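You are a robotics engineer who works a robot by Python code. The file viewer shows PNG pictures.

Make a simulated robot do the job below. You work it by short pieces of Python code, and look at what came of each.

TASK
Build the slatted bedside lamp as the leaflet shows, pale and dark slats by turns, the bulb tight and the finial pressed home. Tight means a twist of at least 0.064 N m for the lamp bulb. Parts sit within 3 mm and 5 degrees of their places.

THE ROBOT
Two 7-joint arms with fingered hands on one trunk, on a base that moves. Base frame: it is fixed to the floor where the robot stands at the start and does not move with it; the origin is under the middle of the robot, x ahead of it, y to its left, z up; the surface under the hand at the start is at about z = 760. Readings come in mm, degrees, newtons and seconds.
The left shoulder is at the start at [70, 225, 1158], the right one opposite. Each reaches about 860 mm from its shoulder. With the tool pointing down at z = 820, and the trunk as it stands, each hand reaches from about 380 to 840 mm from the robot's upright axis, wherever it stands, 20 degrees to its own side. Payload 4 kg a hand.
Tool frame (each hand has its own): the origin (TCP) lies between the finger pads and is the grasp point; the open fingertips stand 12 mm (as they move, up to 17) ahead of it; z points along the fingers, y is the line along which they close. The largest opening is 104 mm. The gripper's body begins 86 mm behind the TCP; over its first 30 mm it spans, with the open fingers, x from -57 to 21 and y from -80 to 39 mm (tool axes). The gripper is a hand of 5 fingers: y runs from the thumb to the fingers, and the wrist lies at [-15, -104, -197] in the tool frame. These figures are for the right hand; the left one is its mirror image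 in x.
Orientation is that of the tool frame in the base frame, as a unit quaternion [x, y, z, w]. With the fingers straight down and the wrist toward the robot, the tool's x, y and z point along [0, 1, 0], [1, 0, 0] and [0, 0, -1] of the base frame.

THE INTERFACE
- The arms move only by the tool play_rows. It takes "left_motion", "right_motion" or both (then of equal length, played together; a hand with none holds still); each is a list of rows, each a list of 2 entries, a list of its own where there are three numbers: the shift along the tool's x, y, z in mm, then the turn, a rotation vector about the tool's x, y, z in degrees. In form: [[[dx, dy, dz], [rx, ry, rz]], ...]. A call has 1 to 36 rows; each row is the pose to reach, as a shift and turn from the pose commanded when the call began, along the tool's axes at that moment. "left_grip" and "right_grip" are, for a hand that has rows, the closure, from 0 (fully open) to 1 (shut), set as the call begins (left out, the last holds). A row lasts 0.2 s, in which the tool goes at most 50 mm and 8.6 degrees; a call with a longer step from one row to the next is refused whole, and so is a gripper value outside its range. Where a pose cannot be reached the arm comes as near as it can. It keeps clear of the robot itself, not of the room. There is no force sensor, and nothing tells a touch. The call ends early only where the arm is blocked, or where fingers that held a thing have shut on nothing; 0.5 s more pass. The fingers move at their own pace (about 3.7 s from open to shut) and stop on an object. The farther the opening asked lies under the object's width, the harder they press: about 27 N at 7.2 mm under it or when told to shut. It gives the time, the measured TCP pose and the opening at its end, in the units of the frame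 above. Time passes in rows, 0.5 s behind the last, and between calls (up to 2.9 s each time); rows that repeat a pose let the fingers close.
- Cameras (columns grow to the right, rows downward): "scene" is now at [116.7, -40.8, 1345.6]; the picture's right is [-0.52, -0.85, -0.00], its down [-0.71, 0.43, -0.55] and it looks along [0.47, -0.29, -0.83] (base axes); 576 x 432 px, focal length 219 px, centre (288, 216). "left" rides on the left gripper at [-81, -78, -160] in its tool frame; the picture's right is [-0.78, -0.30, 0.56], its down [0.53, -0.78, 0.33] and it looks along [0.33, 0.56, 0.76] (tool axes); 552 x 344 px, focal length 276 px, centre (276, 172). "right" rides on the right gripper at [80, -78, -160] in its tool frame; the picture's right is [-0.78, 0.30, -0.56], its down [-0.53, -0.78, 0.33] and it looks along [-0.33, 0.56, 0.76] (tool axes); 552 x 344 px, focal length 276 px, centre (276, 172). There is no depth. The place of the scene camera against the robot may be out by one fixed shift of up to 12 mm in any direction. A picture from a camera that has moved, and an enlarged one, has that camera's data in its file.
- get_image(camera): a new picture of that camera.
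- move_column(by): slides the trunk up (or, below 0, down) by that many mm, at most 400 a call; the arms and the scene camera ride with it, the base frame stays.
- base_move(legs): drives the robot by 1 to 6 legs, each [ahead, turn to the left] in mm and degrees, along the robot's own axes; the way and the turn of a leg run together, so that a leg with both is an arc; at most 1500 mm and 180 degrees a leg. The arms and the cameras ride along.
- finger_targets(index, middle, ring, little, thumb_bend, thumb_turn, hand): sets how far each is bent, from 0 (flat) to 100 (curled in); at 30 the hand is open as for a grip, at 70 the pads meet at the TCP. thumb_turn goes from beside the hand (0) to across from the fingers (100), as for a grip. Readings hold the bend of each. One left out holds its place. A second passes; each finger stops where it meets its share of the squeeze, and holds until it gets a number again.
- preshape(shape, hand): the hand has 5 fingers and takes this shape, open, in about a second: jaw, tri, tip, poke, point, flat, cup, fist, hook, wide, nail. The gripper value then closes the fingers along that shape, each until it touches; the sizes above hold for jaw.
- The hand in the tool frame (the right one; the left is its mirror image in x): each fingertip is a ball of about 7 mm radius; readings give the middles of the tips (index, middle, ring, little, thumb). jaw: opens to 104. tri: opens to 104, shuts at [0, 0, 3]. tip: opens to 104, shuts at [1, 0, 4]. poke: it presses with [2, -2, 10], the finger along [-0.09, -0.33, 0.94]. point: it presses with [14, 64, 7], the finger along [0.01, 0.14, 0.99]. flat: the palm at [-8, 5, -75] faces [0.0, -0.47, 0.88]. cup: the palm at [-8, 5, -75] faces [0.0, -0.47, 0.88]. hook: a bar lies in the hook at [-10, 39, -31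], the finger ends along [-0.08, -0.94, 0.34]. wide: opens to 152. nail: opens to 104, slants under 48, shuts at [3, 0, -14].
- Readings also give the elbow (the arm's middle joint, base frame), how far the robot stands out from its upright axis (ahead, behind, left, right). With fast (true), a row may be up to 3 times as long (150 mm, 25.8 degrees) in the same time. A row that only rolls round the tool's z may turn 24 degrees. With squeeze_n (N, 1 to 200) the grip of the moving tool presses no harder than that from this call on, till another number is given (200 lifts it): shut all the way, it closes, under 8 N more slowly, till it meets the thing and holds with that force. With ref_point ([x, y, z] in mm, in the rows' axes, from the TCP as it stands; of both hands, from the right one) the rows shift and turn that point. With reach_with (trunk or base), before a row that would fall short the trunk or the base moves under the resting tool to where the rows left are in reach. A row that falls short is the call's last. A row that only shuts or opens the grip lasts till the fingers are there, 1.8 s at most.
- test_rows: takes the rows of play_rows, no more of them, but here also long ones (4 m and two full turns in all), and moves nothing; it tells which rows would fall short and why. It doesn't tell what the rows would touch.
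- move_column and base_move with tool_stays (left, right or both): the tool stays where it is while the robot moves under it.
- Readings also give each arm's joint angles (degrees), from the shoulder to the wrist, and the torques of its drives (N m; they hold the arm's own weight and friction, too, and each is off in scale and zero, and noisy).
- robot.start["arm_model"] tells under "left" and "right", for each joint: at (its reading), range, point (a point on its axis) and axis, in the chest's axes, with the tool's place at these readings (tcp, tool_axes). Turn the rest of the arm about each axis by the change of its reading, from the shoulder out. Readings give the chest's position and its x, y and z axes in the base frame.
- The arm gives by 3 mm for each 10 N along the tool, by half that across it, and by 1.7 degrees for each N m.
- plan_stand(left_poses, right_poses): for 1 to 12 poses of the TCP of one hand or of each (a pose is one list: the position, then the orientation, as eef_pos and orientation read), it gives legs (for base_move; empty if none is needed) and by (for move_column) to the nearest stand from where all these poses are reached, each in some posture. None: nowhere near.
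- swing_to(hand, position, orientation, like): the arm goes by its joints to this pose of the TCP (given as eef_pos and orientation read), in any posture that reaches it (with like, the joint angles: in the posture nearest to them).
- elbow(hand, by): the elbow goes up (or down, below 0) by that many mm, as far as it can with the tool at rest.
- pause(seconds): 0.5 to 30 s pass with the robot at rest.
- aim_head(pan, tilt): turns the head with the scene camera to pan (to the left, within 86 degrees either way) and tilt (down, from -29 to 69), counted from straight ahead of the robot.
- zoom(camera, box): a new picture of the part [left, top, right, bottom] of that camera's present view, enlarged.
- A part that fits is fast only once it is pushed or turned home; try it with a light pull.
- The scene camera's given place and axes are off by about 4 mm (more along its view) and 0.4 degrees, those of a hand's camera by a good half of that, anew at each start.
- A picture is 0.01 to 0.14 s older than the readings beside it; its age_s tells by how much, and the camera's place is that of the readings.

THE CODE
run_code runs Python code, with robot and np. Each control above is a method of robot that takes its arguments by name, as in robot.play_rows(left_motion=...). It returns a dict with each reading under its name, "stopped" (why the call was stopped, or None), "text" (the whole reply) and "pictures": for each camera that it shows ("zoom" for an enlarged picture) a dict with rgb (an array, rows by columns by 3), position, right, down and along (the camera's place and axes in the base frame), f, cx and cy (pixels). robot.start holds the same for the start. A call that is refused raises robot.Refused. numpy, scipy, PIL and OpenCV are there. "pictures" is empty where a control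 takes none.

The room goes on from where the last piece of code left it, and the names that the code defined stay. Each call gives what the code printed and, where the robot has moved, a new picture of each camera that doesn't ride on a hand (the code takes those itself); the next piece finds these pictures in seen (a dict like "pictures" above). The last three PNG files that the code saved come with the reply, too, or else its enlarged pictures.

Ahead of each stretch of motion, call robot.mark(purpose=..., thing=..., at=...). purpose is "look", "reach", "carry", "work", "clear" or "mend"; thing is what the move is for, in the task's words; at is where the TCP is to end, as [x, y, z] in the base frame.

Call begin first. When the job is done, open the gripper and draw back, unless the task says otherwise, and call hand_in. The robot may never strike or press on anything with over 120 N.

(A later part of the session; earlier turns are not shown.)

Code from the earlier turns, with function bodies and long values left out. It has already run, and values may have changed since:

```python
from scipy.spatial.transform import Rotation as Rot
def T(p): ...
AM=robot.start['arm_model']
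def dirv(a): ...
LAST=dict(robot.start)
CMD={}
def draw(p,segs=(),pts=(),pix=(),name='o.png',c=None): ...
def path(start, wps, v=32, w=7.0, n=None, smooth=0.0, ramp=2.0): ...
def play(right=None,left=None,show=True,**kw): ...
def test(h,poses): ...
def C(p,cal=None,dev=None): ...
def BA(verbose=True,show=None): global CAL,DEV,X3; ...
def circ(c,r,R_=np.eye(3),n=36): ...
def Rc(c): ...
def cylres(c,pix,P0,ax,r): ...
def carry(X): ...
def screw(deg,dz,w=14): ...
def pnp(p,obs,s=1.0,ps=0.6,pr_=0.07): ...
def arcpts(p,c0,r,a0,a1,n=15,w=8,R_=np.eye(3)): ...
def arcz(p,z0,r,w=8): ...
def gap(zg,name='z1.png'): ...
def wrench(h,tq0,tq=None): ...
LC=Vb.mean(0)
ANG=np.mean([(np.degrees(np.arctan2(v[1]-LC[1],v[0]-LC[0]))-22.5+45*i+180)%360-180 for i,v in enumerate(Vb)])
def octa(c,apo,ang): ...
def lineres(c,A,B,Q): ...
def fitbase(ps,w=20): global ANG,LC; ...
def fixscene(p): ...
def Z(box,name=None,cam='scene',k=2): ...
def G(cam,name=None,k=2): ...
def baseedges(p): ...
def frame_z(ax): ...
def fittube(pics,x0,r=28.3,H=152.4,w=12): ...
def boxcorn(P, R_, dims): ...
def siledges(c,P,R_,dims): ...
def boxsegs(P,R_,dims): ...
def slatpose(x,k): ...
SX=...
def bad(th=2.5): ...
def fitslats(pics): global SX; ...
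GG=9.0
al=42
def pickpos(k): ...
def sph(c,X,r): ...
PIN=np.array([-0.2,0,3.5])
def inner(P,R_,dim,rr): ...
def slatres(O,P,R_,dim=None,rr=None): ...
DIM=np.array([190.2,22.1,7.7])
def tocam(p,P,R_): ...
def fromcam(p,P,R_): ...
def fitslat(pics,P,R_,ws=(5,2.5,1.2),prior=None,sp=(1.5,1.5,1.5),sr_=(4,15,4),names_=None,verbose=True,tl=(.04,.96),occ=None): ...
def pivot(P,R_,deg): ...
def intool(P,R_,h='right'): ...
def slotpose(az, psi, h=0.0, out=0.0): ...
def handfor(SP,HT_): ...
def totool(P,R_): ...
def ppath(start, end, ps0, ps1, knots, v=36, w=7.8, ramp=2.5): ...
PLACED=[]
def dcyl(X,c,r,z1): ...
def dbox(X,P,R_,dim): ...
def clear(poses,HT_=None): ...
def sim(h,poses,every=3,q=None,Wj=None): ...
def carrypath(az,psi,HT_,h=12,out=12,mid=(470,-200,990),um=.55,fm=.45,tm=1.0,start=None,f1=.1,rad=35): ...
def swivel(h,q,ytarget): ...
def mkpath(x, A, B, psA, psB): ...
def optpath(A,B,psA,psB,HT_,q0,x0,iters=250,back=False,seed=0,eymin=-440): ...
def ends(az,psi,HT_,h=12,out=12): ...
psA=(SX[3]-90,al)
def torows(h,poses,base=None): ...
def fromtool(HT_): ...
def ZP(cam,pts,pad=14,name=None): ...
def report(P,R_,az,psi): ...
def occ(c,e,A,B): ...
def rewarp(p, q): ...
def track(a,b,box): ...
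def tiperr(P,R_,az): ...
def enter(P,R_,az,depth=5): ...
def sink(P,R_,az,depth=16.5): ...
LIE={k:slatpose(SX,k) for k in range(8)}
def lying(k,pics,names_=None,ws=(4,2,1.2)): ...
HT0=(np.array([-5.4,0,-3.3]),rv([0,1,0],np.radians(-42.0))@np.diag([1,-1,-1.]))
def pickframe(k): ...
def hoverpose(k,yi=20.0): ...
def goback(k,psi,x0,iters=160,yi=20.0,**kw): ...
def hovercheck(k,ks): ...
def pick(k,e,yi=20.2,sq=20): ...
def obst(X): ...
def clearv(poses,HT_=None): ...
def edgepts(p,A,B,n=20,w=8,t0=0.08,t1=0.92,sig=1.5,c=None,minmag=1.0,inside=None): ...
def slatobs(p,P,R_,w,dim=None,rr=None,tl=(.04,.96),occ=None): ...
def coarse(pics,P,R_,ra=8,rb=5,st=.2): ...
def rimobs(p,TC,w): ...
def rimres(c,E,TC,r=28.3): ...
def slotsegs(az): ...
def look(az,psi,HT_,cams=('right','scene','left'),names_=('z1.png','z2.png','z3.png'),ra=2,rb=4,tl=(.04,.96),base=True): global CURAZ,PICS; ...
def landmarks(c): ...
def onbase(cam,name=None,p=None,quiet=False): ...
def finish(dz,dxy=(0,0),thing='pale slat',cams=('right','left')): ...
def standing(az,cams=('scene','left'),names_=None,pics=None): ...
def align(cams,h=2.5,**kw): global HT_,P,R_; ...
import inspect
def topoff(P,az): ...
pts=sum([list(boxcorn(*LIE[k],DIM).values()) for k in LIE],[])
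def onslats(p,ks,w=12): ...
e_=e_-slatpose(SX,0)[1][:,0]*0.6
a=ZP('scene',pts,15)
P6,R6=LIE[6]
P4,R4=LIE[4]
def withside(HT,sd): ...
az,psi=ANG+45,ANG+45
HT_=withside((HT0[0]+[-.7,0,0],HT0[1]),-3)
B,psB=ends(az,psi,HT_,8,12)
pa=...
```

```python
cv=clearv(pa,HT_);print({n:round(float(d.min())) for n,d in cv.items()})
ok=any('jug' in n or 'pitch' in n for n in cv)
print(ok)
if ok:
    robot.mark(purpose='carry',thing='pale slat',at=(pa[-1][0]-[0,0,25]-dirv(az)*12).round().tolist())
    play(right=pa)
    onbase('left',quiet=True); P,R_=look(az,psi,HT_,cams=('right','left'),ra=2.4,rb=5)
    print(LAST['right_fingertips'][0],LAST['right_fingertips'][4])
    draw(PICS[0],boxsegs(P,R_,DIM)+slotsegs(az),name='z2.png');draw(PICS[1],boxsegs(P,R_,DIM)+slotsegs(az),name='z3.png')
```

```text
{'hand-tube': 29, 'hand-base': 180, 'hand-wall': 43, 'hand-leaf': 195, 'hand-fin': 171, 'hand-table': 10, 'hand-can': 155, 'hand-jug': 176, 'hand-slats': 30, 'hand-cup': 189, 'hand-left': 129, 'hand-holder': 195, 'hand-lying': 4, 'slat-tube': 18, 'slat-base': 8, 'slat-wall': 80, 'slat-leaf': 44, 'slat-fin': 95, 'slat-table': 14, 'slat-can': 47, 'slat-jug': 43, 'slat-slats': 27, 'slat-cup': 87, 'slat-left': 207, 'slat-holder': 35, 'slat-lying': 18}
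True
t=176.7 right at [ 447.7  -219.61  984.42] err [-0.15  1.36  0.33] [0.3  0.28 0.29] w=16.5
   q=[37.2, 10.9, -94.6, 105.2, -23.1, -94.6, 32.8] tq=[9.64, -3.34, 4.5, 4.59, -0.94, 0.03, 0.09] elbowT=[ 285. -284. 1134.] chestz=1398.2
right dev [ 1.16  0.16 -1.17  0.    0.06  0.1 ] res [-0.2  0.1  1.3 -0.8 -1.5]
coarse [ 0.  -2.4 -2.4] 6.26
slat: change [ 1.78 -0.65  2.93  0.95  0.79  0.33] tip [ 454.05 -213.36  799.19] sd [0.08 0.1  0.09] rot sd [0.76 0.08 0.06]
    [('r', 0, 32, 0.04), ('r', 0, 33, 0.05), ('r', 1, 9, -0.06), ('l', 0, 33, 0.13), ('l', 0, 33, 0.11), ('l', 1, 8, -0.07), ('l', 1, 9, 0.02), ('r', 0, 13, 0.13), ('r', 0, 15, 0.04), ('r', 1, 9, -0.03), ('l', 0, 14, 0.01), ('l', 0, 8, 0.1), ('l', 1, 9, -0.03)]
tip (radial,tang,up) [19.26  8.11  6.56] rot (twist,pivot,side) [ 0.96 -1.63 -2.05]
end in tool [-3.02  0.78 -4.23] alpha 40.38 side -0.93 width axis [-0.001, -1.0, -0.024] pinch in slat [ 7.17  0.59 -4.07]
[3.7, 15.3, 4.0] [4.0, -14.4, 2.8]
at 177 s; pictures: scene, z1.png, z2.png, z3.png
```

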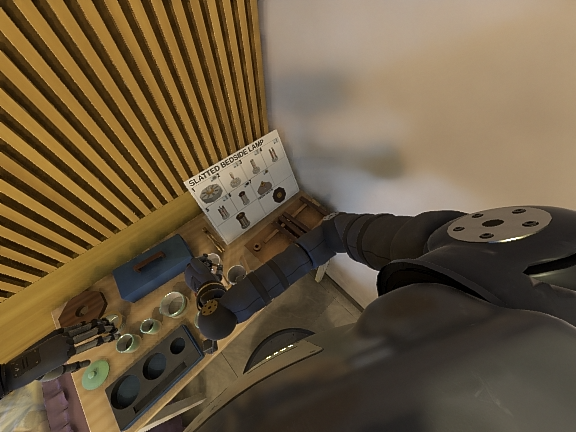

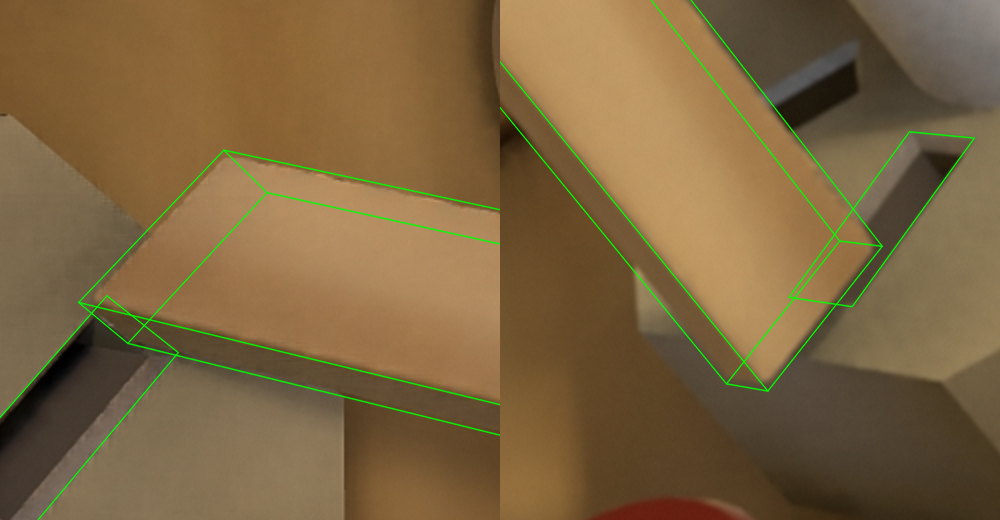

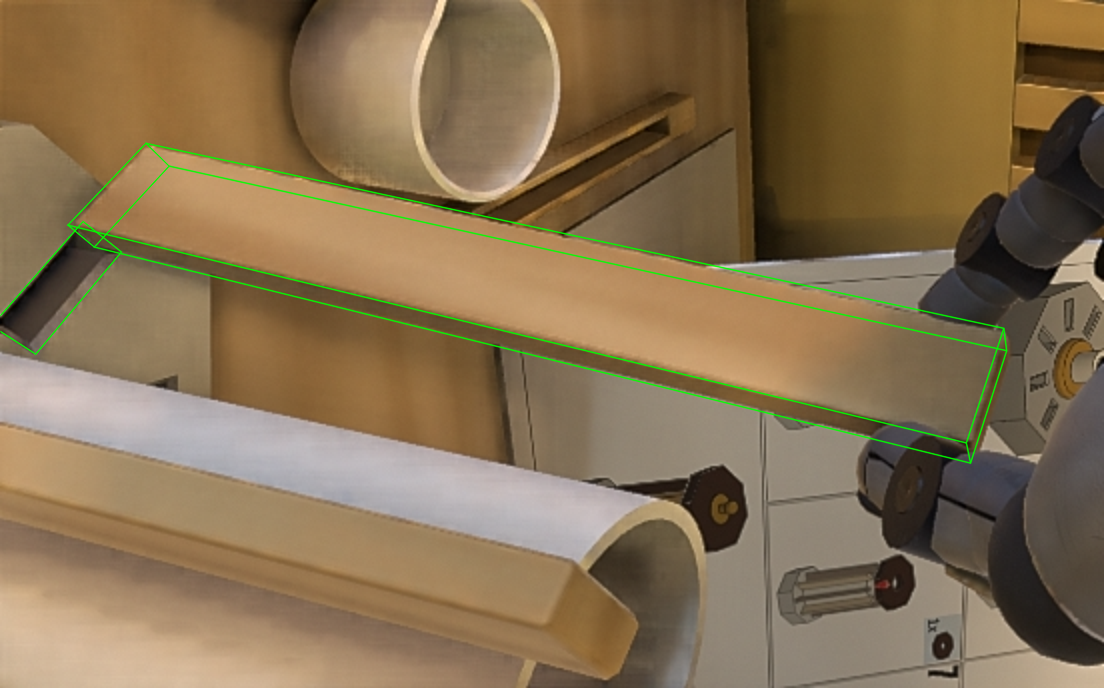

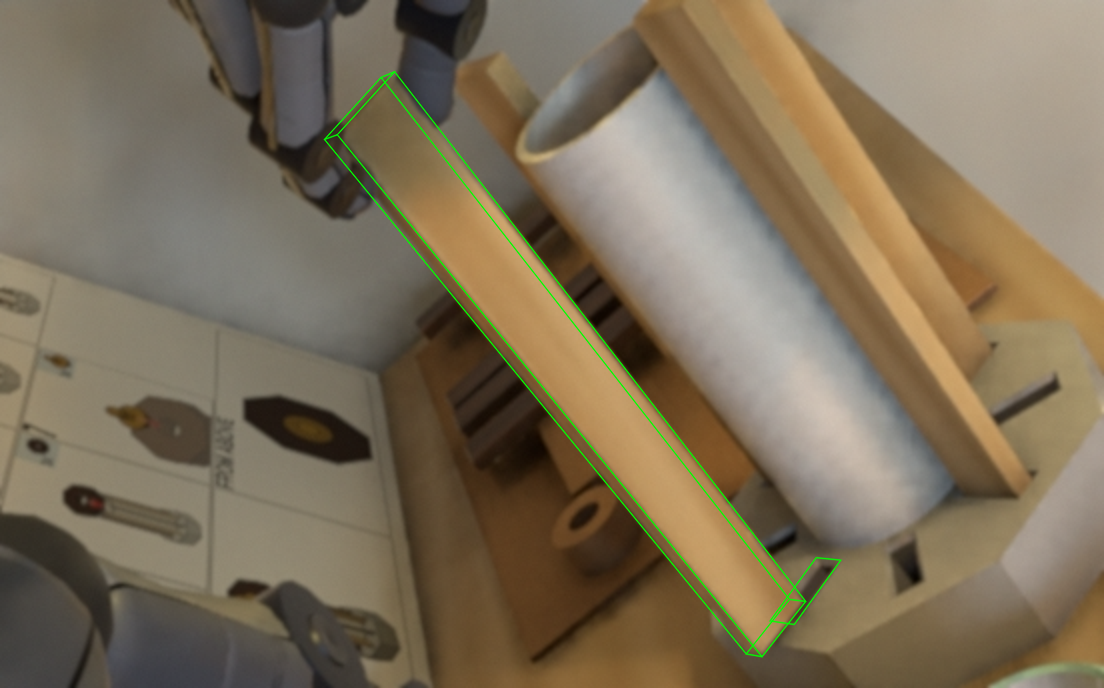

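```python
align(('right','left'),h=2.5,squeeze_n=11)
```

```text
t=178.3 right at [ 434.47 -223.99  979.09] err [-1.47  1.92 -1.18] [0.12 0.19 0.13] w=16.8
   q=[36.9, 12.0, -95.8, 106.2, -23.6, -95.6, 31.1] tq=[9.06, -2.56, 3.99, 5.15, -1.06, -0.04, 0.11] elbowT=[ 284. -290. 1136.] chestz=1398.2
[1.0, 16.2, 4.2] [2.0, -15.8, 2.9]
right dev [ 1.9   0.47 -0.42 -0.    0.11  0.06] res [ 0.7  0.3 -0.5 -1. ]
coarse [ 0.  -0.  -3.8] 3.81
slat: change [-0.48  0.19 -0.    3.75  0.74 -0.04] tip [ 448.45 -224.9   796.01] sd [0.1  0.13 0.12] rot sd [1.18 0.12 0.09]
    [('r', 0, 10, -0.61), ('r', 0, 17, -0.06), ('r', 1, 8, -0.31), ('r', 1, 6, -0.01), ('l', 0, 33, -0.01), ('l', 0, 34, -0.03), ('l', 1, 7, 0.3), ('r', 0, 13, -0.09), ('l', 0, 13, -0.2), ('l', 0, 8, -0.12)]
tip (radial,tang,up) [11.83 -2.35  3.38] rot (twist,pivot,side) [ 3.77  0.62 -3.84]
end in tool [-3.29 -0.04 -4.62] alpha 41.19 side 2.87 width axis [0.093, -0.995, -0.03] pinch in slat [ 7.66  0.   -4.09]
at 178 s; pictures: scene, z1.png
```

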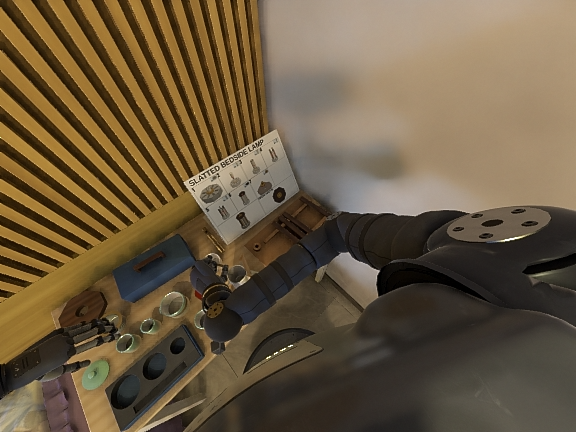

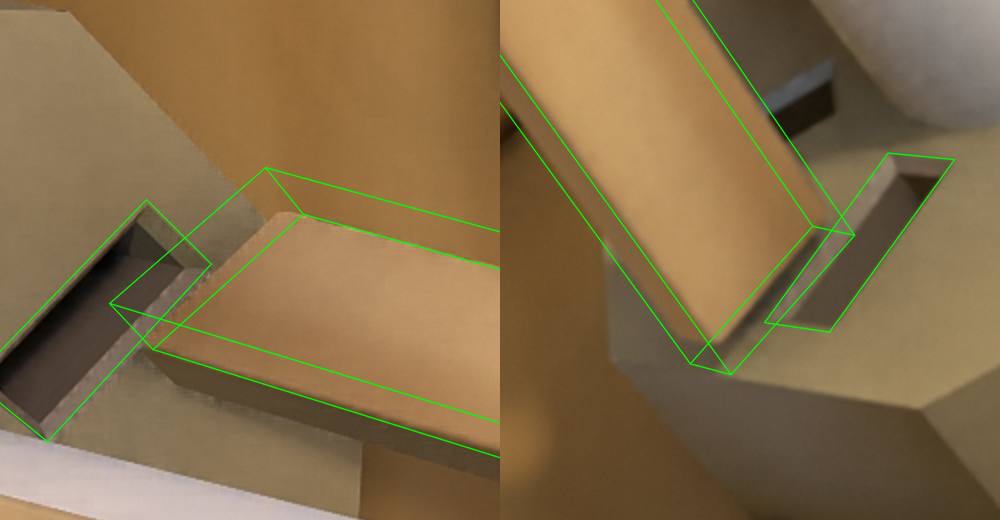

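```python
P,R_=look(az,psi,HT_,cams=('right','left'),ra=4,rb=6)
draw(PICS[0],boxsegs(P,R_,DIM)+slotsegs(az),name='z2.png');draw(PICS[1],boxsegs(P,R_,DIM)+slotsegs(az),name='z3.png')
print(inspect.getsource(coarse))
```

```text
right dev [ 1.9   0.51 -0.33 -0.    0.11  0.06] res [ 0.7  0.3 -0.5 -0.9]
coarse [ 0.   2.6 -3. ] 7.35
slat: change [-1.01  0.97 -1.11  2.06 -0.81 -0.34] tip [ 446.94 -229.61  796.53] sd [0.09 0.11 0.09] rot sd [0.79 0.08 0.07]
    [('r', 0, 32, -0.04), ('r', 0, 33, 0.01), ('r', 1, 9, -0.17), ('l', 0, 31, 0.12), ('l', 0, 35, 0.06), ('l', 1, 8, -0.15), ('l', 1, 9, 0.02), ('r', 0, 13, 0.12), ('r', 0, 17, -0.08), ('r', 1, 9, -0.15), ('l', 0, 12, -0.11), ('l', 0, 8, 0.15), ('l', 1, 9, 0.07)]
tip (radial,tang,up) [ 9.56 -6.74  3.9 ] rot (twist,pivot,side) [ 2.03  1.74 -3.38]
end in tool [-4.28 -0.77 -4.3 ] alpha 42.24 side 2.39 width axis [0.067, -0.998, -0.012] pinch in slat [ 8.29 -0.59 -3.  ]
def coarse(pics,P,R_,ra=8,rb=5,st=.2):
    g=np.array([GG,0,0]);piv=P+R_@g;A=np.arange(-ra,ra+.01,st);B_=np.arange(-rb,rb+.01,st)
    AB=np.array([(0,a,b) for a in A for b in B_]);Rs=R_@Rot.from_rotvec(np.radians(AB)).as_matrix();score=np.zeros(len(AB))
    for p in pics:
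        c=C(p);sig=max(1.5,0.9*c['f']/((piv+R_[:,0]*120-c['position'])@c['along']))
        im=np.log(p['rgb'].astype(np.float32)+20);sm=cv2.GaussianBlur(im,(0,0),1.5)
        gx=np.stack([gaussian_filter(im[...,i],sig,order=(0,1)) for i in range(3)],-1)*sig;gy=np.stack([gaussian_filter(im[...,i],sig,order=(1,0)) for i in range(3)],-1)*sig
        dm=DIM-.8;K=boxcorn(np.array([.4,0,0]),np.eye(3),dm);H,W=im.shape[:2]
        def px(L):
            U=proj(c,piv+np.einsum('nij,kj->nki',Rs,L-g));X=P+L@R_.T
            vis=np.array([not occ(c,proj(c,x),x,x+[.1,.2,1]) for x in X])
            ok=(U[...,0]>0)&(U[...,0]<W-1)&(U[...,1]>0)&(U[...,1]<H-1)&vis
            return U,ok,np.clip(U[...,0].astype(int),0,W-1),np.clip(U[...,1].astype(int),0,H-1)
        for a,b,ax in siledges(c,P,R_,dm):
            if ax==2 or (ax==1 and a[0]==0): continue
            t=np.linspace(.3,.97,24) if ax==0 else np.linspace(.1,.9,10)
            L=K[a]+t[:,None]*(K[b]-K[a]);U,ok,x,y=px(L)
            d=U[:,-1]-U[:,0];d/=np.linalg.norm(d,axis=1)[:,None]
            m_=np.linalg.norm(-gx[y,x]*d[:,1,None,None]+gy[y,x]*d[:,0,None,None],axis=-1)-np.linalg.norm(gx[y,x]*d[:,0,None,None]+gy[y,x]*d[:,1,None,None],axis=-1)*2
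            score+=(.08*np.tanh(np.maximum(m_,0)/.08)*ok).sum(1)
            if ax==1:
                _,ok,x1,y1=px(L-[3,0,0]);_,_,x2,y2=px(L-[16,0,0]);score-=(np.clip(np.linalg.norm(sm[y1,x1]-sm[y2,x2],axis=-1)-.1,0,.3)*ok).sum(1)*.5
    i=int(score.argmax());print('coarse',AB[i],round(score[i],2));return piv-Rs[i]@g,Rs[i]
at 178 s; pictures: z1.png, z2.png, z3.png
```

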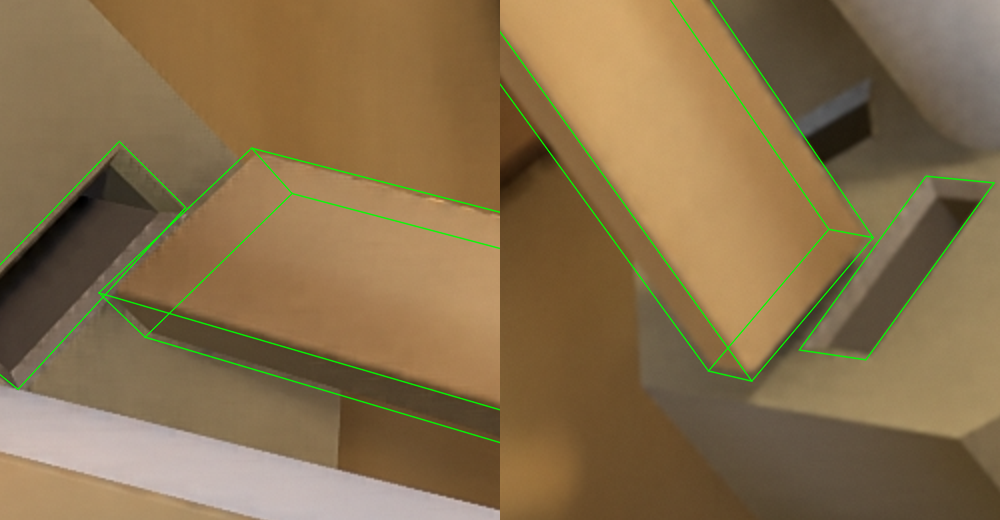

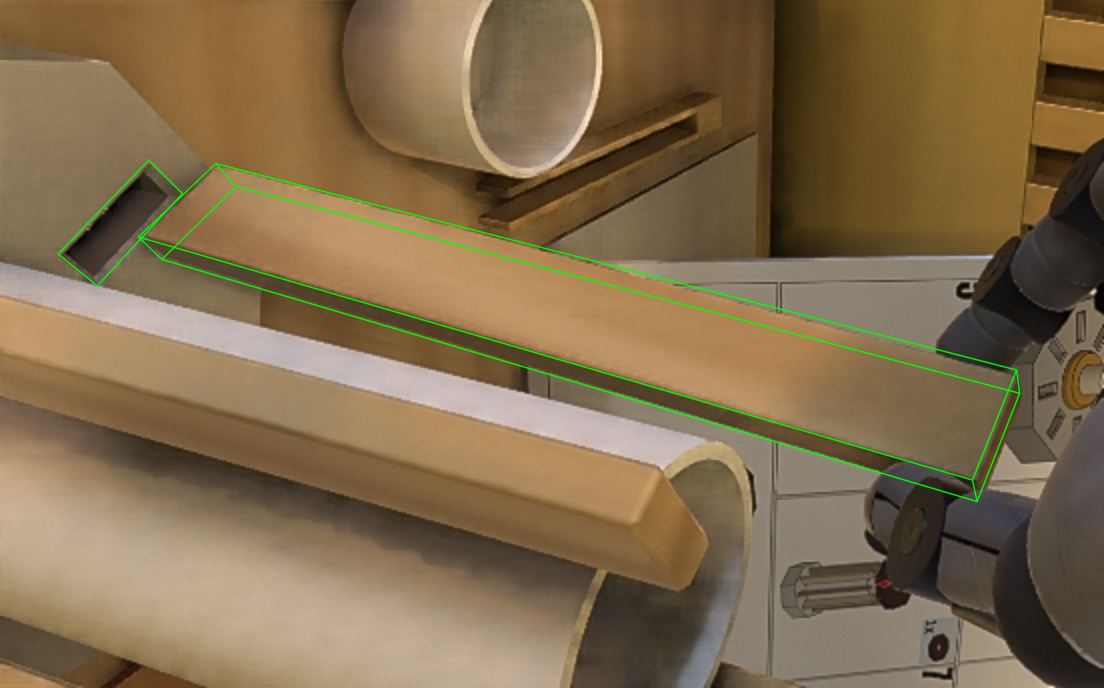

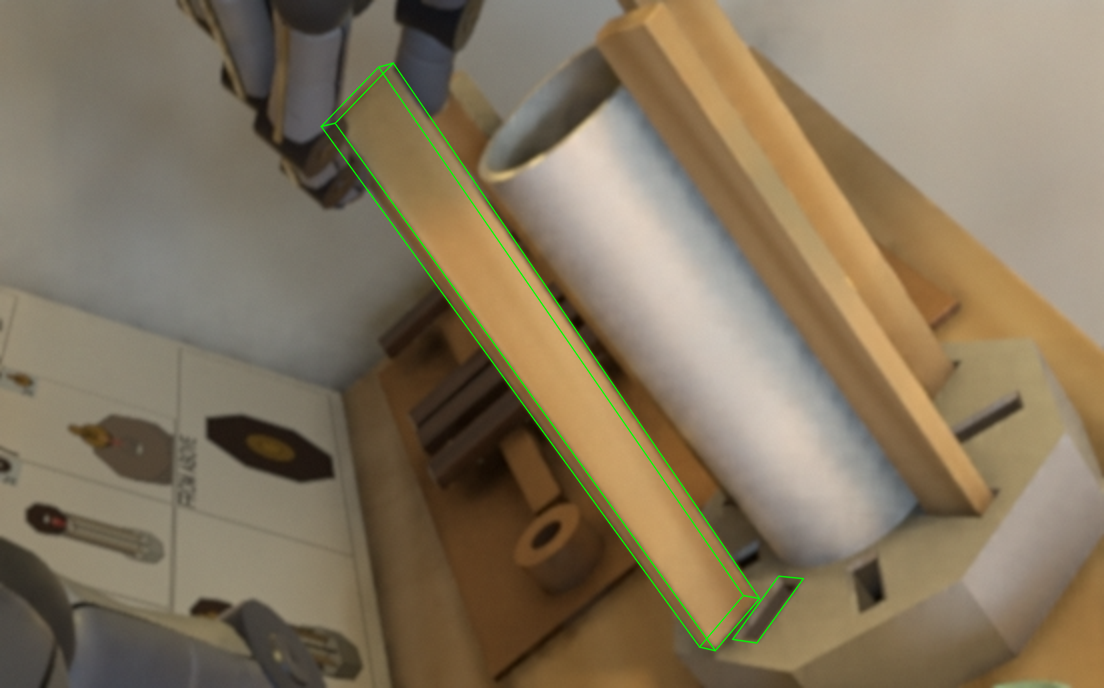

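```python
def align2(cams,side=None,h=2.5,**kw):
    global HT_,P,R_
    HT_=totool(P,R_)
    if side is not None: HT_=withside(HT_,side-np.degrees(np.arcsin(HT_[1][1,0])))
    play(right=path(CMD['right'],[handfor(slotpose(az,psi,h),HT_)],v=5,w=1.5),**kw);print(LAST['right_fingertips'][0],LAST['right_fingertips'][4])
    if 'left' in cams: onbase('left',quiet=True)
    P,R_=look(az,psi,HT_,cams=cams,ra=3,rb=5)
align2(('right','left'),side=0.2)
```

```text
t=179.4 right at [ 436.99 -224.61  981.48] err [0.1  0.13 2.25] [-0.   -0.25  0.12] w=16.6
   q=[38.3, 13.0, -96.2, 107.5, -20.9, -93.8, 31.0] tq=[9.91, -2.43, 4.12, 5.1, -0.99, 0.06, 0.07] elbowT=[ 286. -293. 1144.] chestz=1398.1
[1.0, 15.2, 4.1] [2.0, -15.8, 2.9]
right dev [ 0.11 -0.18 -1.62  0.03 -0.    0.05] res [ 1.2  0.8 -0.4 -0.6]
coarse [ 0.   0.8 -2.2] 6.42
slat: change [-0.87 -0.59 -0.75  0.04 -0.63  0.21] tip [ 443.35 -224.67  796.15] sd [0.09 0.12 0.09] rot sd [0.87 0.08 0.06]
    [('r', 0, 31, -0.03), ('r', 0, 34, 0.03), ('r', 1, 8, -0.53), ('r', 1, 9, -0.57), ('l', 0, 29, 0.13), ('l', 0, 35, 0.05), ('l', 1, 7, 0.1), ('l', 1, 9, 0.19), ('r', 0, 13, 0.16), ('r', 0, 16, -0.05), ('r', 1, 9, -0.65), ('l', 0, 13, -0.1), ('l', 0, 7, 0.1), ('l', 1, 9, -0.03)]
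tip (radial,tang,up) [ 6.84 -1.28  3.52] rot (twist,pivot,side) [ 0.03  0.17 -1.99]
end in tool [-5.47 -0.26 -4.38] alpha 42.4 side 2.18 width axis [0.065, -0.998, -0.014] pinch in slat [ 9.21 -0.03 -2.27]
at 179 s; pictures: scene, z1.png
```

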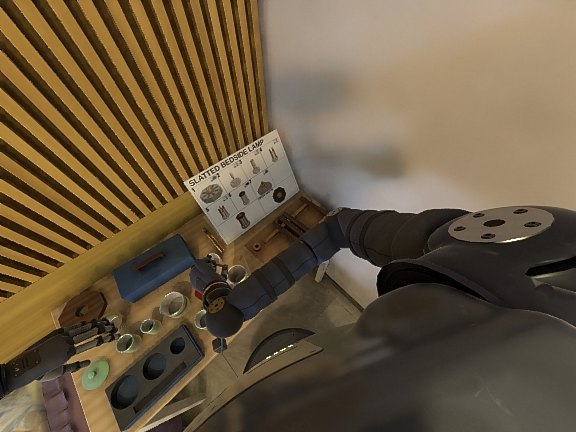

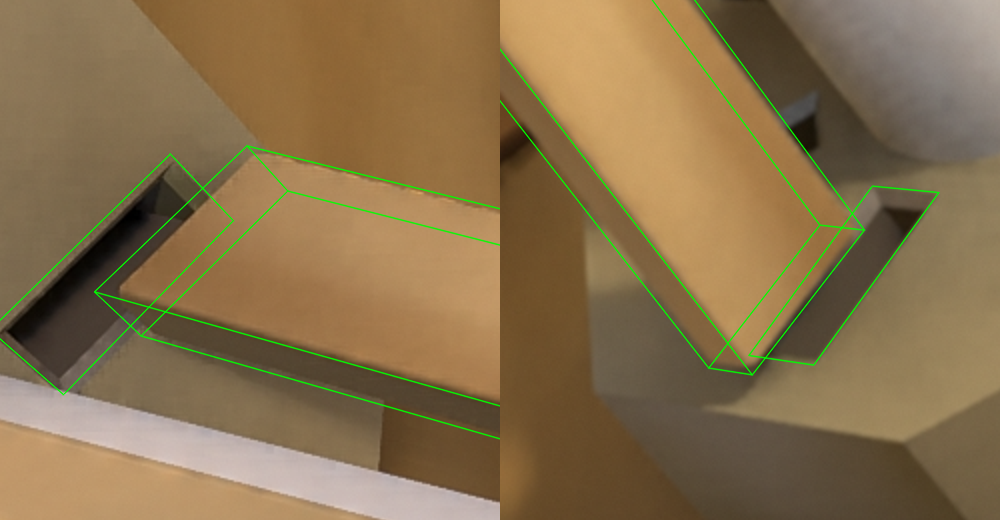

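```python
align2(('right','left'),h=1.5)
```

```text
t=180.2 right at [ 435.79 -222.79  978.55] err [-0.5   1.3   1.22] [ 0.1  -0.01  0.14] w=16.1
   q=[38.3, 12.4, -95.5, 106.9, -18.8, -94.2, 29.5] tq=[9.59, -3.19, 4.47, 4.73, -0.88, -0.09, 0.01] elbowT=[ 292. -290. 1141.] chestz=1398.1
[0.7, 15.5, 3.4] [0.4, -16.1, 3.1]
right dev [ 0.39  0.21 -0.86  0.01  0.02  0.04] res [ 0.4  0.4 -0.2 -0.7]
coarse [0.  2.  2.2] 5.99
slat: change [ 0.7   0.14 -0.62 -3.7  -0.13 -0.02] tip [ 430.5  -232.17  793.69] sd [0.12 0.12 0.09] rot sd [0.99 0.08 0.08]
    [('r', 0, 29, -0.01), ('r', 1, 9, -0.17), ('r', 1, 6, -0.27), ('l', 0, 33, 0.0), ('l', 0, 30, -0.02), ('l', 1, 7, 0.15), ('l', 1, 9, 0.21), ('r', 0, 14, 0.16), ('r', 1, 6, -0.32), ('l', 0, 14, -0.21), ('l', 1, 8, 0.08)]
tip (radial,tang,up) [-7.08 -6.56  1.06] rot (twist,pivot,side) [-3.69  1.8   2.24]
end in tool [-5.21 -0.08 -3.66] alpha 44.15 side -0.1 width axis [-0.008, -1.0, 0.006] pinch in slat [ 8.58 -0.08 -1.65]
at 180 s; pictures: scene, z1.png
```

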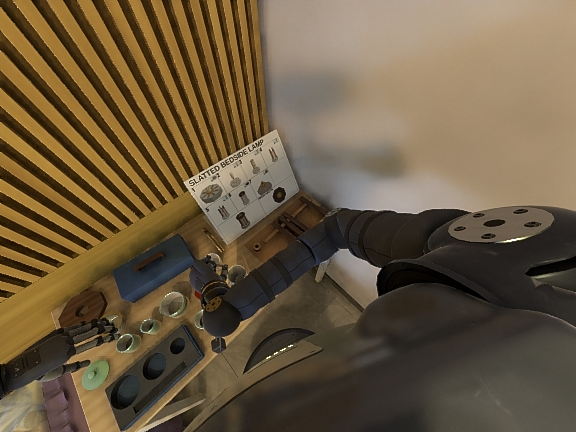

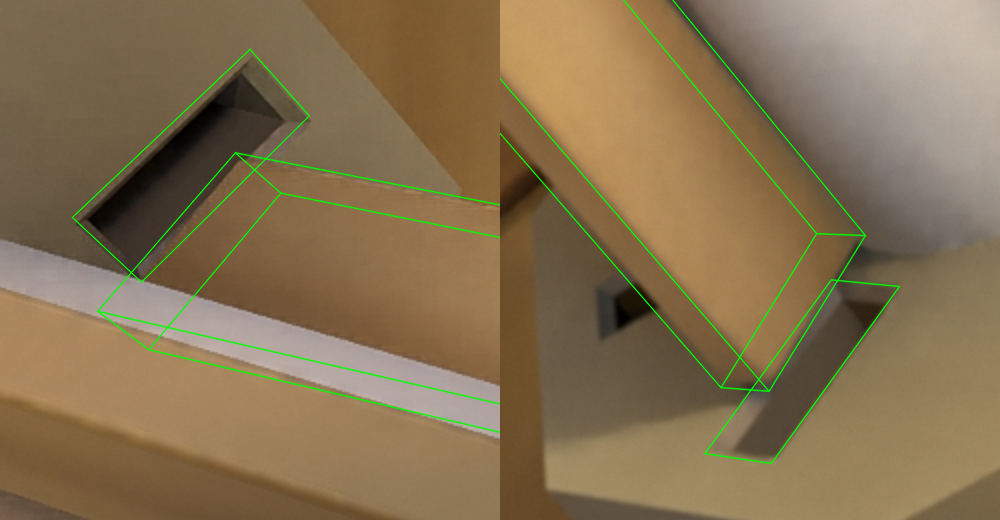

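```python
def align2(cams,side=None,alpha=None,twist=None,h=2.5,**kw):
    global HT_,P,R_
    HT_=totool(P,R_)
    if side is not None: HT_=withside(HT_,side-np.degrees(np.arcsin(HT_[1][1,0])))
    if alpha is not None:
        Ry=Rot.from_rotvec(HT_[1][:,1]*np.radians(alpha-np.degrees(np.arctan2(HT_[1][2,0],HT_[1][0,0])))).as_matrix();HT_=(PIN+Ry@(HT_[0]-PIN),Ry@HT_[1])
    if twist: HT_=(HT_[0],HT_[1]@Rot.from_euler('x',twist,degrees=True).as_matrix())
    print(*intool(*fromtool(HT_)))
    play(right=path(CMD['right'],[handfor(slotpose(az,psi,h),HT_)],v=5,w=1.5),**kw);print(LAST['right_fingertips'][0],LAST['right_fingertips'][4])
    if 'left' in cams: onbase('left',quiet=True)
    P,R_=look(az,psi,HT_,cams=cams,ra=3,rb=5)
align2(('right','left'),side=-0.7,alpha=43.2,twist=2.5,h=3)
```

```text
end in tool [-5.33  0.01 -3.58] alpha 43.2 side -0.71 width axis [0.014, -0.999, -0.033] pinch in slat [ 8.58 -0.15 -1.65]
t=181.6 right at [ 436.53 -222.88  980.  ] err [0.27 0.62 0.51] [-0.14 -0.16  0.08] w=16.4
   q=[37.6, 12.9, -95.5, 107.4, -21.2, -93.8, 32.0] tq=[9.05, -3.01, 3.92, 4.62, -1.06, 0.09, 0.1] elbowT=[ 285. -293. 1137.] chestz=1398.1
[0.7, 15.5, 3.4] [0.8, -16.5, 2.5]
right dev [ 0.29  0.45 -1.75  0.    0.01  0.06] res [ 0.7  0.6 -0.4 -1.1]
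coarse [0.  0.6 0.2] 7.79
slat: change [-0.02 -0.03 -0.39 -1.62 -0.46 -0.34] tip [ 436.99 -225.28  795.65] sd [0.08 0.1  0.09] rot sd [0.79 0.07 0.06]
    [('r', 0, 27, -0.0), ('r', 0, 14, 0.01), ('r', 1, 9, -0.17), ('l', 0, 33, 0.08), ('l', 0, 36, 0.06), ('l', 1, 8, 0.02), ('l', 1, 9, 0.3), ('r', 0, 12, 0.14), ('r', 0, 10, 0.02), ('r', 1, 9, -0.21), ('l', 0, 14, -0.04), ('l', 0, 9, 0.07), ('l', 1, 7, 0.05)]
tip (radial,tang,up) [ 0.46 -0.83  3.03] rot (twist,pivot,side) [-1.62  0.14 -0.14]
end in tool [-5.6   0.   -3.32] alpha 43.34 side -0.58 width axis [-0.003, -1.0, -0.011] pinch in slat [ 8.61 -0.09 -1.26]
at 182 s; pictures: scene, z1.png
```

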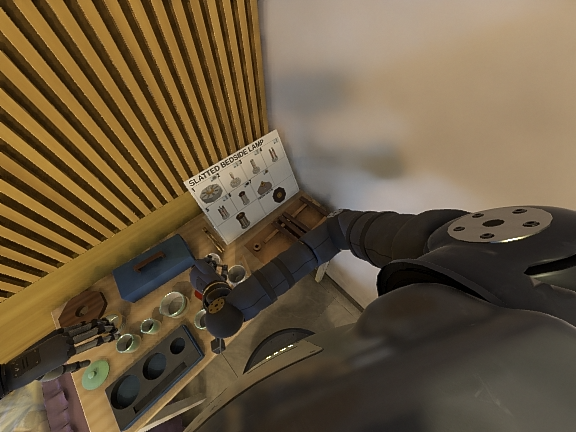

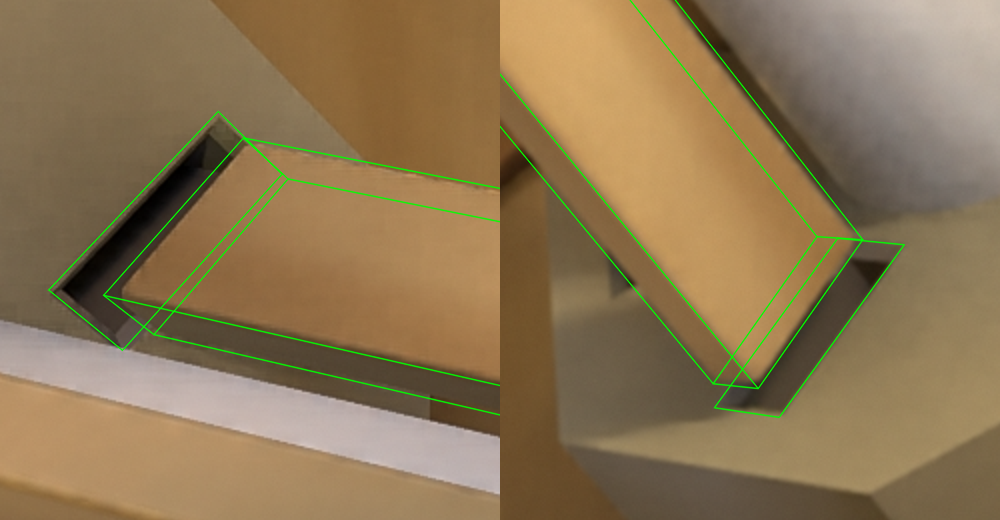

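```python
def insert(cams=('right','left'),thing='pale slat'):
    global HT_,P,R_
    HT_=totool(P,R_); enter(P,R_,az)
    if 'left' in cams: onbase('left',quiet=True)
    P,R_=look(az,psi,HT_,cams=cams,ra=1.6,rb=3)
    e=tiperr(P,R_,az);o=topoff(P,az);print(e,o)
    if np.linalg.norm(e[:2])<1.3 and e[2]<-3.8:
        finish(16.5+e[2],tuple(-0.7*o),thing=thing,cams=cams);return True
    return False
print(insert())
```

```text
t=182.8 right at [ 434.72 -221.47  972.79] err [-0.94  1.29  1.32] [-0.09 -0.07  0.07] w=16.7
   q=[37.0, 12.7, -95.8, 106.4, -21.9, -93.2, 32.6] tq=[8.8, -2.78, 3.71, 4.23, -0.48, 0.1, 0.12] elbowT=[ 284. -291. 1135.] chestz=1398.2
right dev [ 1.15 -0.07 -1.09  0.03  0.07  0.07] res [ 0.8  0.6 -0.4 -0.9]
coarse [ 0.  -1.4  1.2] 4.7
slat: change [ -2.03   1.32   2.29 -20.79   1.87  -0.73] tip [ 434.4  -223.59  789.74] sd [0.09 0.19 0.13] rot sd [0.54 0.13 0.09]
    [('r', 0, 30, 0.01), ('r', 1, 8, -0.3), ('l', 0, 36, -0.13), ('l', 0, 36, -0.04), ('l', 1, 6, 0.09), ('r', 0, 12, 0.01), ('l', 0, 14, 0.02), ('l', 0, 9, -0.02)]
tip (radial,tang,up) [-1.81  1.26 -2.89] rot (twist,pivot,side) [-22.41   0.43   0.09]
end in tool [-5.57 -1.21 -6.45] alpha 43.64 side -0.73 width axis [-0.25, -0.937, 0.245] pinch in slat [10.74 -0.04 -3.75]
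[-1.99  0.95 -2.89] [-1.78  2.72]
False
at 183 s; pictures: scene, z1.png
```

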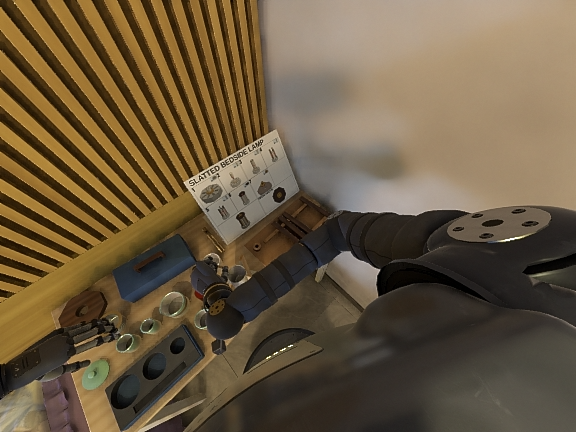

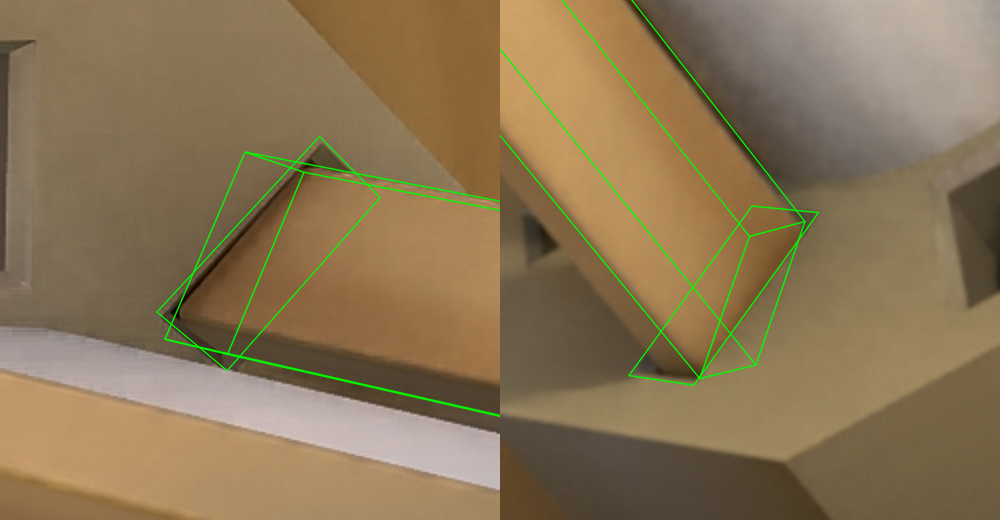

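```python
def insert(cams=('right','left'),thing='pale slat',move=True):
    global HT_,P,R_
    if move:
        HT_=totool(P,R_); enter(P,R_,az)
    if 'left' in cams: onbase('left',quiet=True)
    # start the fit with the foot in the slot
    P0,R0=fromtool(HT_);g=P0+R0[:,0]*GG;tp=P0+R0[:,0]*DIM[0];tg=np.r_[(LC+dirv(az)*45.15)[:2],tp[2]]
    Q=Rot.from_rotvec(np.cross(R0[:,0],(tg-g)/np.linalg.norm(tg-g))).as_matrix()
    P,R_=look(az,psi,totool(g+Q@(P0-g),Q@R0),cams=cams,ra=.2,rb=.2)
    e=tiperr(P,R_,az);o=topoff(P,az);print(e,o)
    if np.linalg.norm(e[:2])<1.0 and e[2]<-3.5 and abs(R_[:,1]@dirv(az+90))<.07:
        finish(16.5+e[2],tuple(-0.7*o),thing=thing,cams=cams);return True
    return False
print(insert(move=False))
```

```text
right dev [ 1.12 -0.07 -1.01  0.02  0.06  0.07] res [ 0.7  0.5 -0.4 -0.8]
coarse [0.  0.2 0.2] 3.89
slat: change [-1.46  0.16  0.79  0.73  0.19 -0.03] tip [ 435.79 -225.1   789.09] sd [0.09 0.19 0.14] rot sd [1.18 0.13 0.07]
    [('r', 0, 31, -0.01), ('r', 1, 8, -0.18), ('l', 0, 34, 0.02), ('l', 0, 36, 0.01), ('l', 1, 7, 0.44), ('r', 0, 14, 0.02), ('l', 0, 12, -0.0), ('l', 0, 9, 0.02)]
tip (radial,tang,up) [-0.69 -0.46 -3.54] rot (twist,pivot,side) [-0.89  0.53  0.03]
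end in tool [-6.07 -0.1  -4.94] alpha 43.73 side -0.75 width axis [0.003, -1.0, -0.022] pinch in slat [10.08 -0.27 -2.04]
[-0.61 -0.57 -3.54] [-0.61  1.31]
{'hand-tube': 2.2, 'hand-slats': 17.2}
t=184.2 right at [ 436.54 -222.44  959.2 ] err [0.3  1.15 0.69] [-0.08  0.01  0.03] w=16.7
   q=[36.2, 12.6, -96.2, 104.1, -22.6, -91.4, 33.7] tq=[8.74, -3.28, 3.87, 4.6, -0.86, 0.06, 0.1] elbowT=[ 281. -291. 1134.] chestz=1398.1
9 top (radial,tang) [0.55 0.22] depth 22.08 sd [0.08 0.16 0.1 ] [('r', 0, -0.1), ('r', 0, -0.0), ('r', 1, 0.1), ('l', 0, 0.0), ('l', 0, 0.1), ('l', 1, -0.1)]
True
at 185 s; pictures: scene, z2.png, z1.png
```

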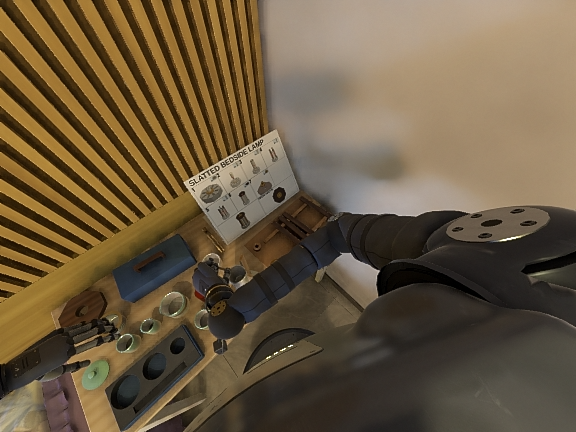

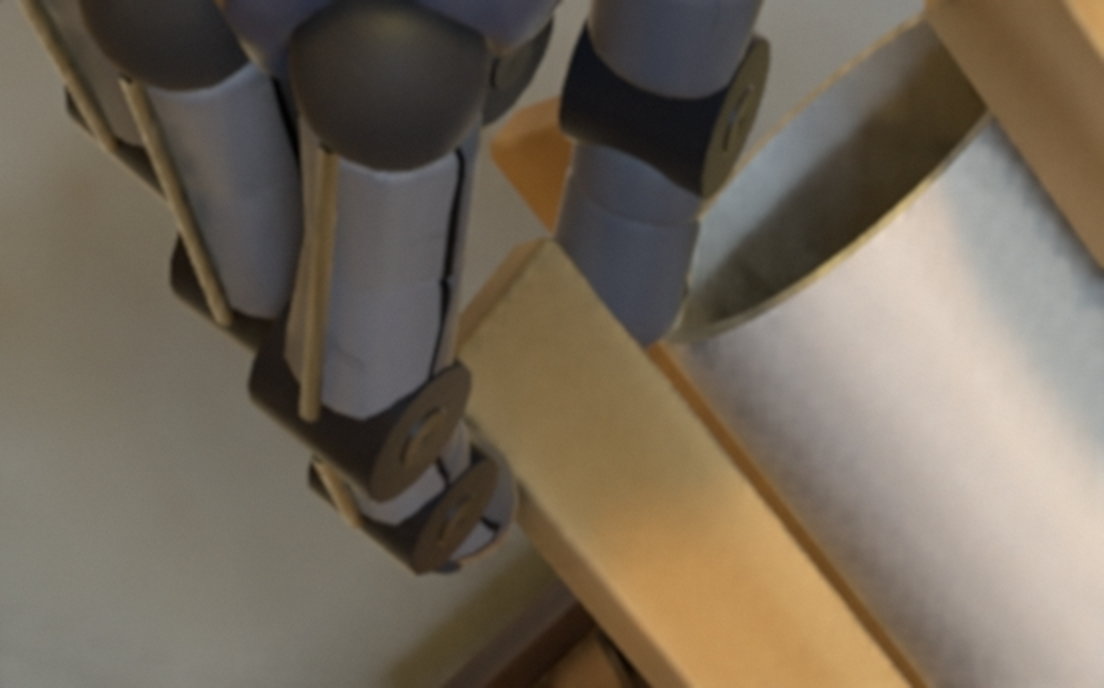

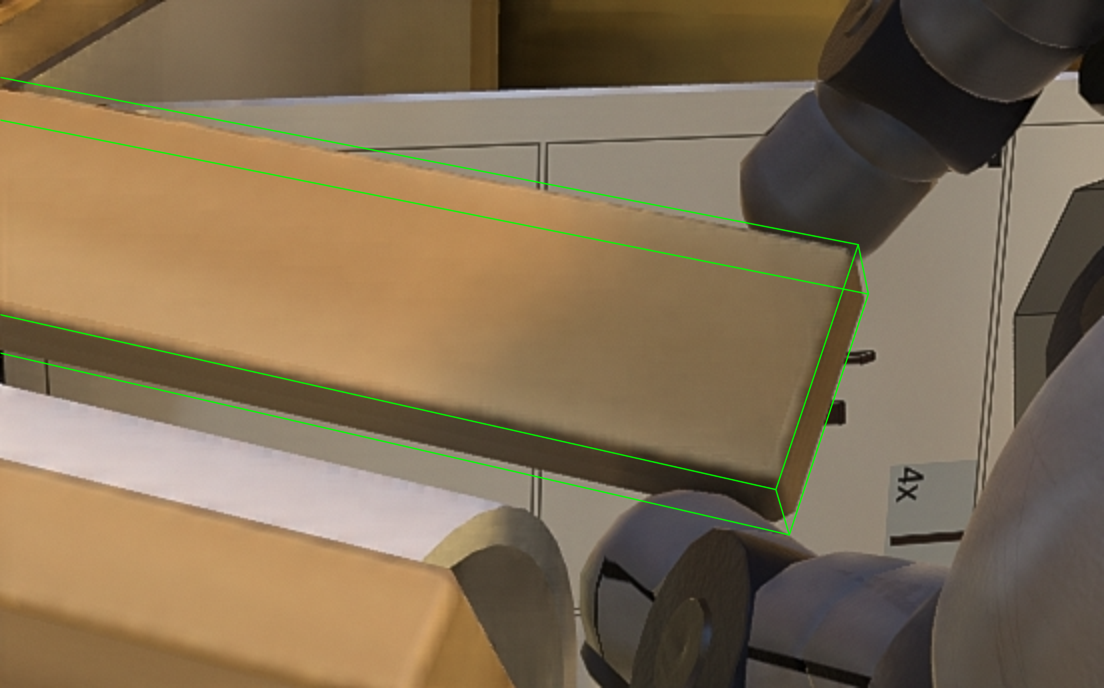

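```python
print(psA,al,PLACED)
for az_,ps_ in [(ANG+90,ANG+90),(ANG-90,ANG+90),(ANG,ANG),(ANG+180,ANG),(ANG,ANG+180),(ANG+180,ANG+180)]:
    B_=handfor(slotpose(az_,ps_,-16.5),HT0);pp_=path(CMD['right'],[(B_[0]+[0,0,25],B_[1]),B_])
    print(round(az_),round(ps_),sim('right',pp_,0,LAST['right_joint angles']),{n:round(float(d.min()),1) for n,d in clearv([B_]).items() if d.min()<100})
pts=sum([list(boxcorn(*LIE[k],DIM).values()) for k in LIE],[])
a=ZP('scene',pts,15);draw(a,sum([boxsegs(*LIE[j],DIM) for j in LIE],[]),name='z1.png');
```

```text
(np.float64(-109.45439971810785), 42) 42 [np.float64(-80.48414204585345), np.float64(99.53197520811426), np.float64(-170.5033349270279), np.float64(9.496665072972085)]
54 54 {'ey': -387, 'er': np.float64(0.001), 'mg': 24, 'j6': 54, 'dq': 7, 'q': array([  48.,   29., -110.,  116.,  -23.,  -54.,   23.])} {'hand-tube': 4.1, 'hand-slats': 3.4}
-126 54 {'ey': -457, 'er': np.float64(0.001), 'mg': 18, 'j6': 45, 'dq': 9, 'q': array([  49.,   46., -112.,  122.,  -31.,  -45.,   27.])} {'hand-tube': 5.1, 'hand-slats': 4.4}
-36 -36 {'ey': -288, 'er': np.float64(0.004), 'mg': 0, 'j6': 92, 'dq': 9, 'q': array([  23.,   -7.,  -69.,   79.,  -37., -112.,   39.])} {'hand-tube': 4.1, 'hand-slats': 3.4, 'hand-left': 47.8}
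144 -36 {'ey': -287, 'er': np.float64(0.001), 'mg': 0, 'j6': 93, 'dq': 12, 'q': array([   5.,   -8.,  -66.,   89.,  -57., -113.,   32.])} {'hand-tube': 5.1, 'hand-slats': 4.4, 'hand-left': 93.4}
-36 144 {'ey': -442, 'er': np.float64(0.001), 'mg': 25, 'j6': 3, 'dq': 9, 'q': array([  72.,   23., -118.,   69.,  -27.,   66.,   -2.])} {'hand-tube': 5.1, 'hand-slats': 4.4}
144 144 {'ey': -450, 'er': np.float64(0.001), 'mg': 24, 'j6': 3, 'dq': 8, 'q': array([  74.,   30., -123.,   91.,  -32.,   50.,    2.])} {'hand-tube': 4.1, 'hand-slats': 3.4}
at 185 s; pictures: z1.png
```

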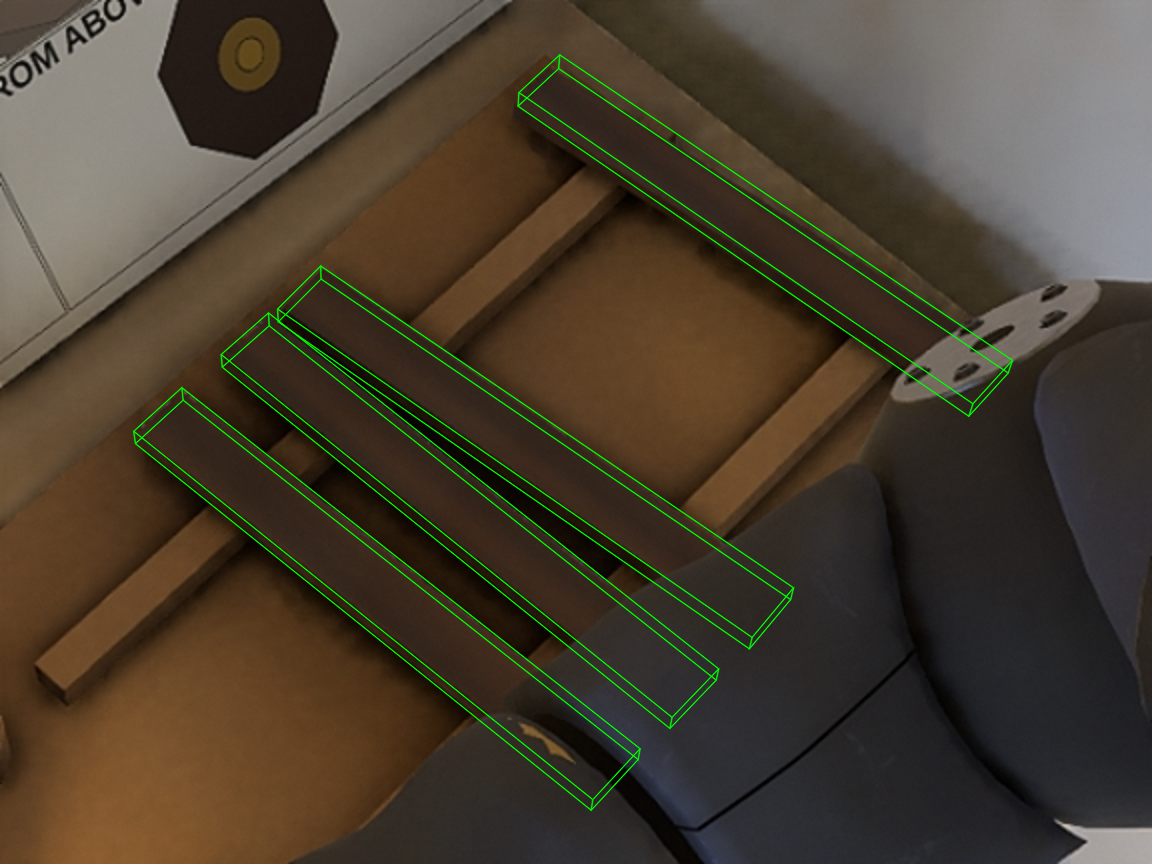

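```python
print(AM['right']['range'],LAST['right_fingertips'])
pp=goback(2,psi,[440,-240,940,.35,.4,470,-130,990,.65,.75,-10,-25,8,.86,.92],260,yi=18.9)
print(np.array([T(p) for p,_ in pp]).round())
test('right',pp)
```

```text
[[-66.0, 170.0], [-23.0, 147.0], [-147.0, 147.0], [2.0, 144.0], [-164.0, 164.0], [-115.0, 115.0], [-172.0, 172.0]] [[1.1, 18.5, 4.2], [-7.4, -4.3, -53.9], [-25.2, -4.4, -63.1], [-37.0, -6.4, -68.6], [1.3, -19.2, 3.1]]
22.5 22 {'ey': -412, 'er': np.float64(0.0), 'mg': 12, 'j6': 50, 'dq': 8, 'q': array([-18.,  21., -26.,  88., -52., -50., 154.])} [ 445.63 -214.34  909.28    0.47    0.31  485.34 -103.53  999.1     0.78    0.72  -13.7   -24.75   10.49    0.8     0.85] {'hand-tube': (23, 0), 'hand-table': (24, 21), 'hand-slats': (9, 0), 'hand-lying': (8, 21)}
[[ 489.  -35.  962.]
 [ 489.  -35.  969.]
 [ 489.  -37.  976.]
 [ 488.  -41.  981.]
 [ 487.  -47.  983.]
 [ 487.  -55.  986.]
 [ 486.  -70.  991.]
 [ 486. -101.  999.]
 [ 481. -122.  991.]
 [ 475. -139.  978.]
 [ 468. -156.  963.]
 [ 462. -172.  948.]
 [ 455. -188.  933.]
 [ 449. -204.  918.]
 [ 444. -220.  904.]
 [ 439. -236.  892.]
 [ 435. -251.  881.]
 [ 430. -266.  870.]
 [ 426. -281.  860.]
 [ 422. -295.  849.]
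 [ 418. -309.  837.]
 [ 415. -322.  824.]
 [ 413. -328.  809.]
 [ 413. -328.  801.]]
24 rows: every row is in reach
at 185 s; pictures: scene
```

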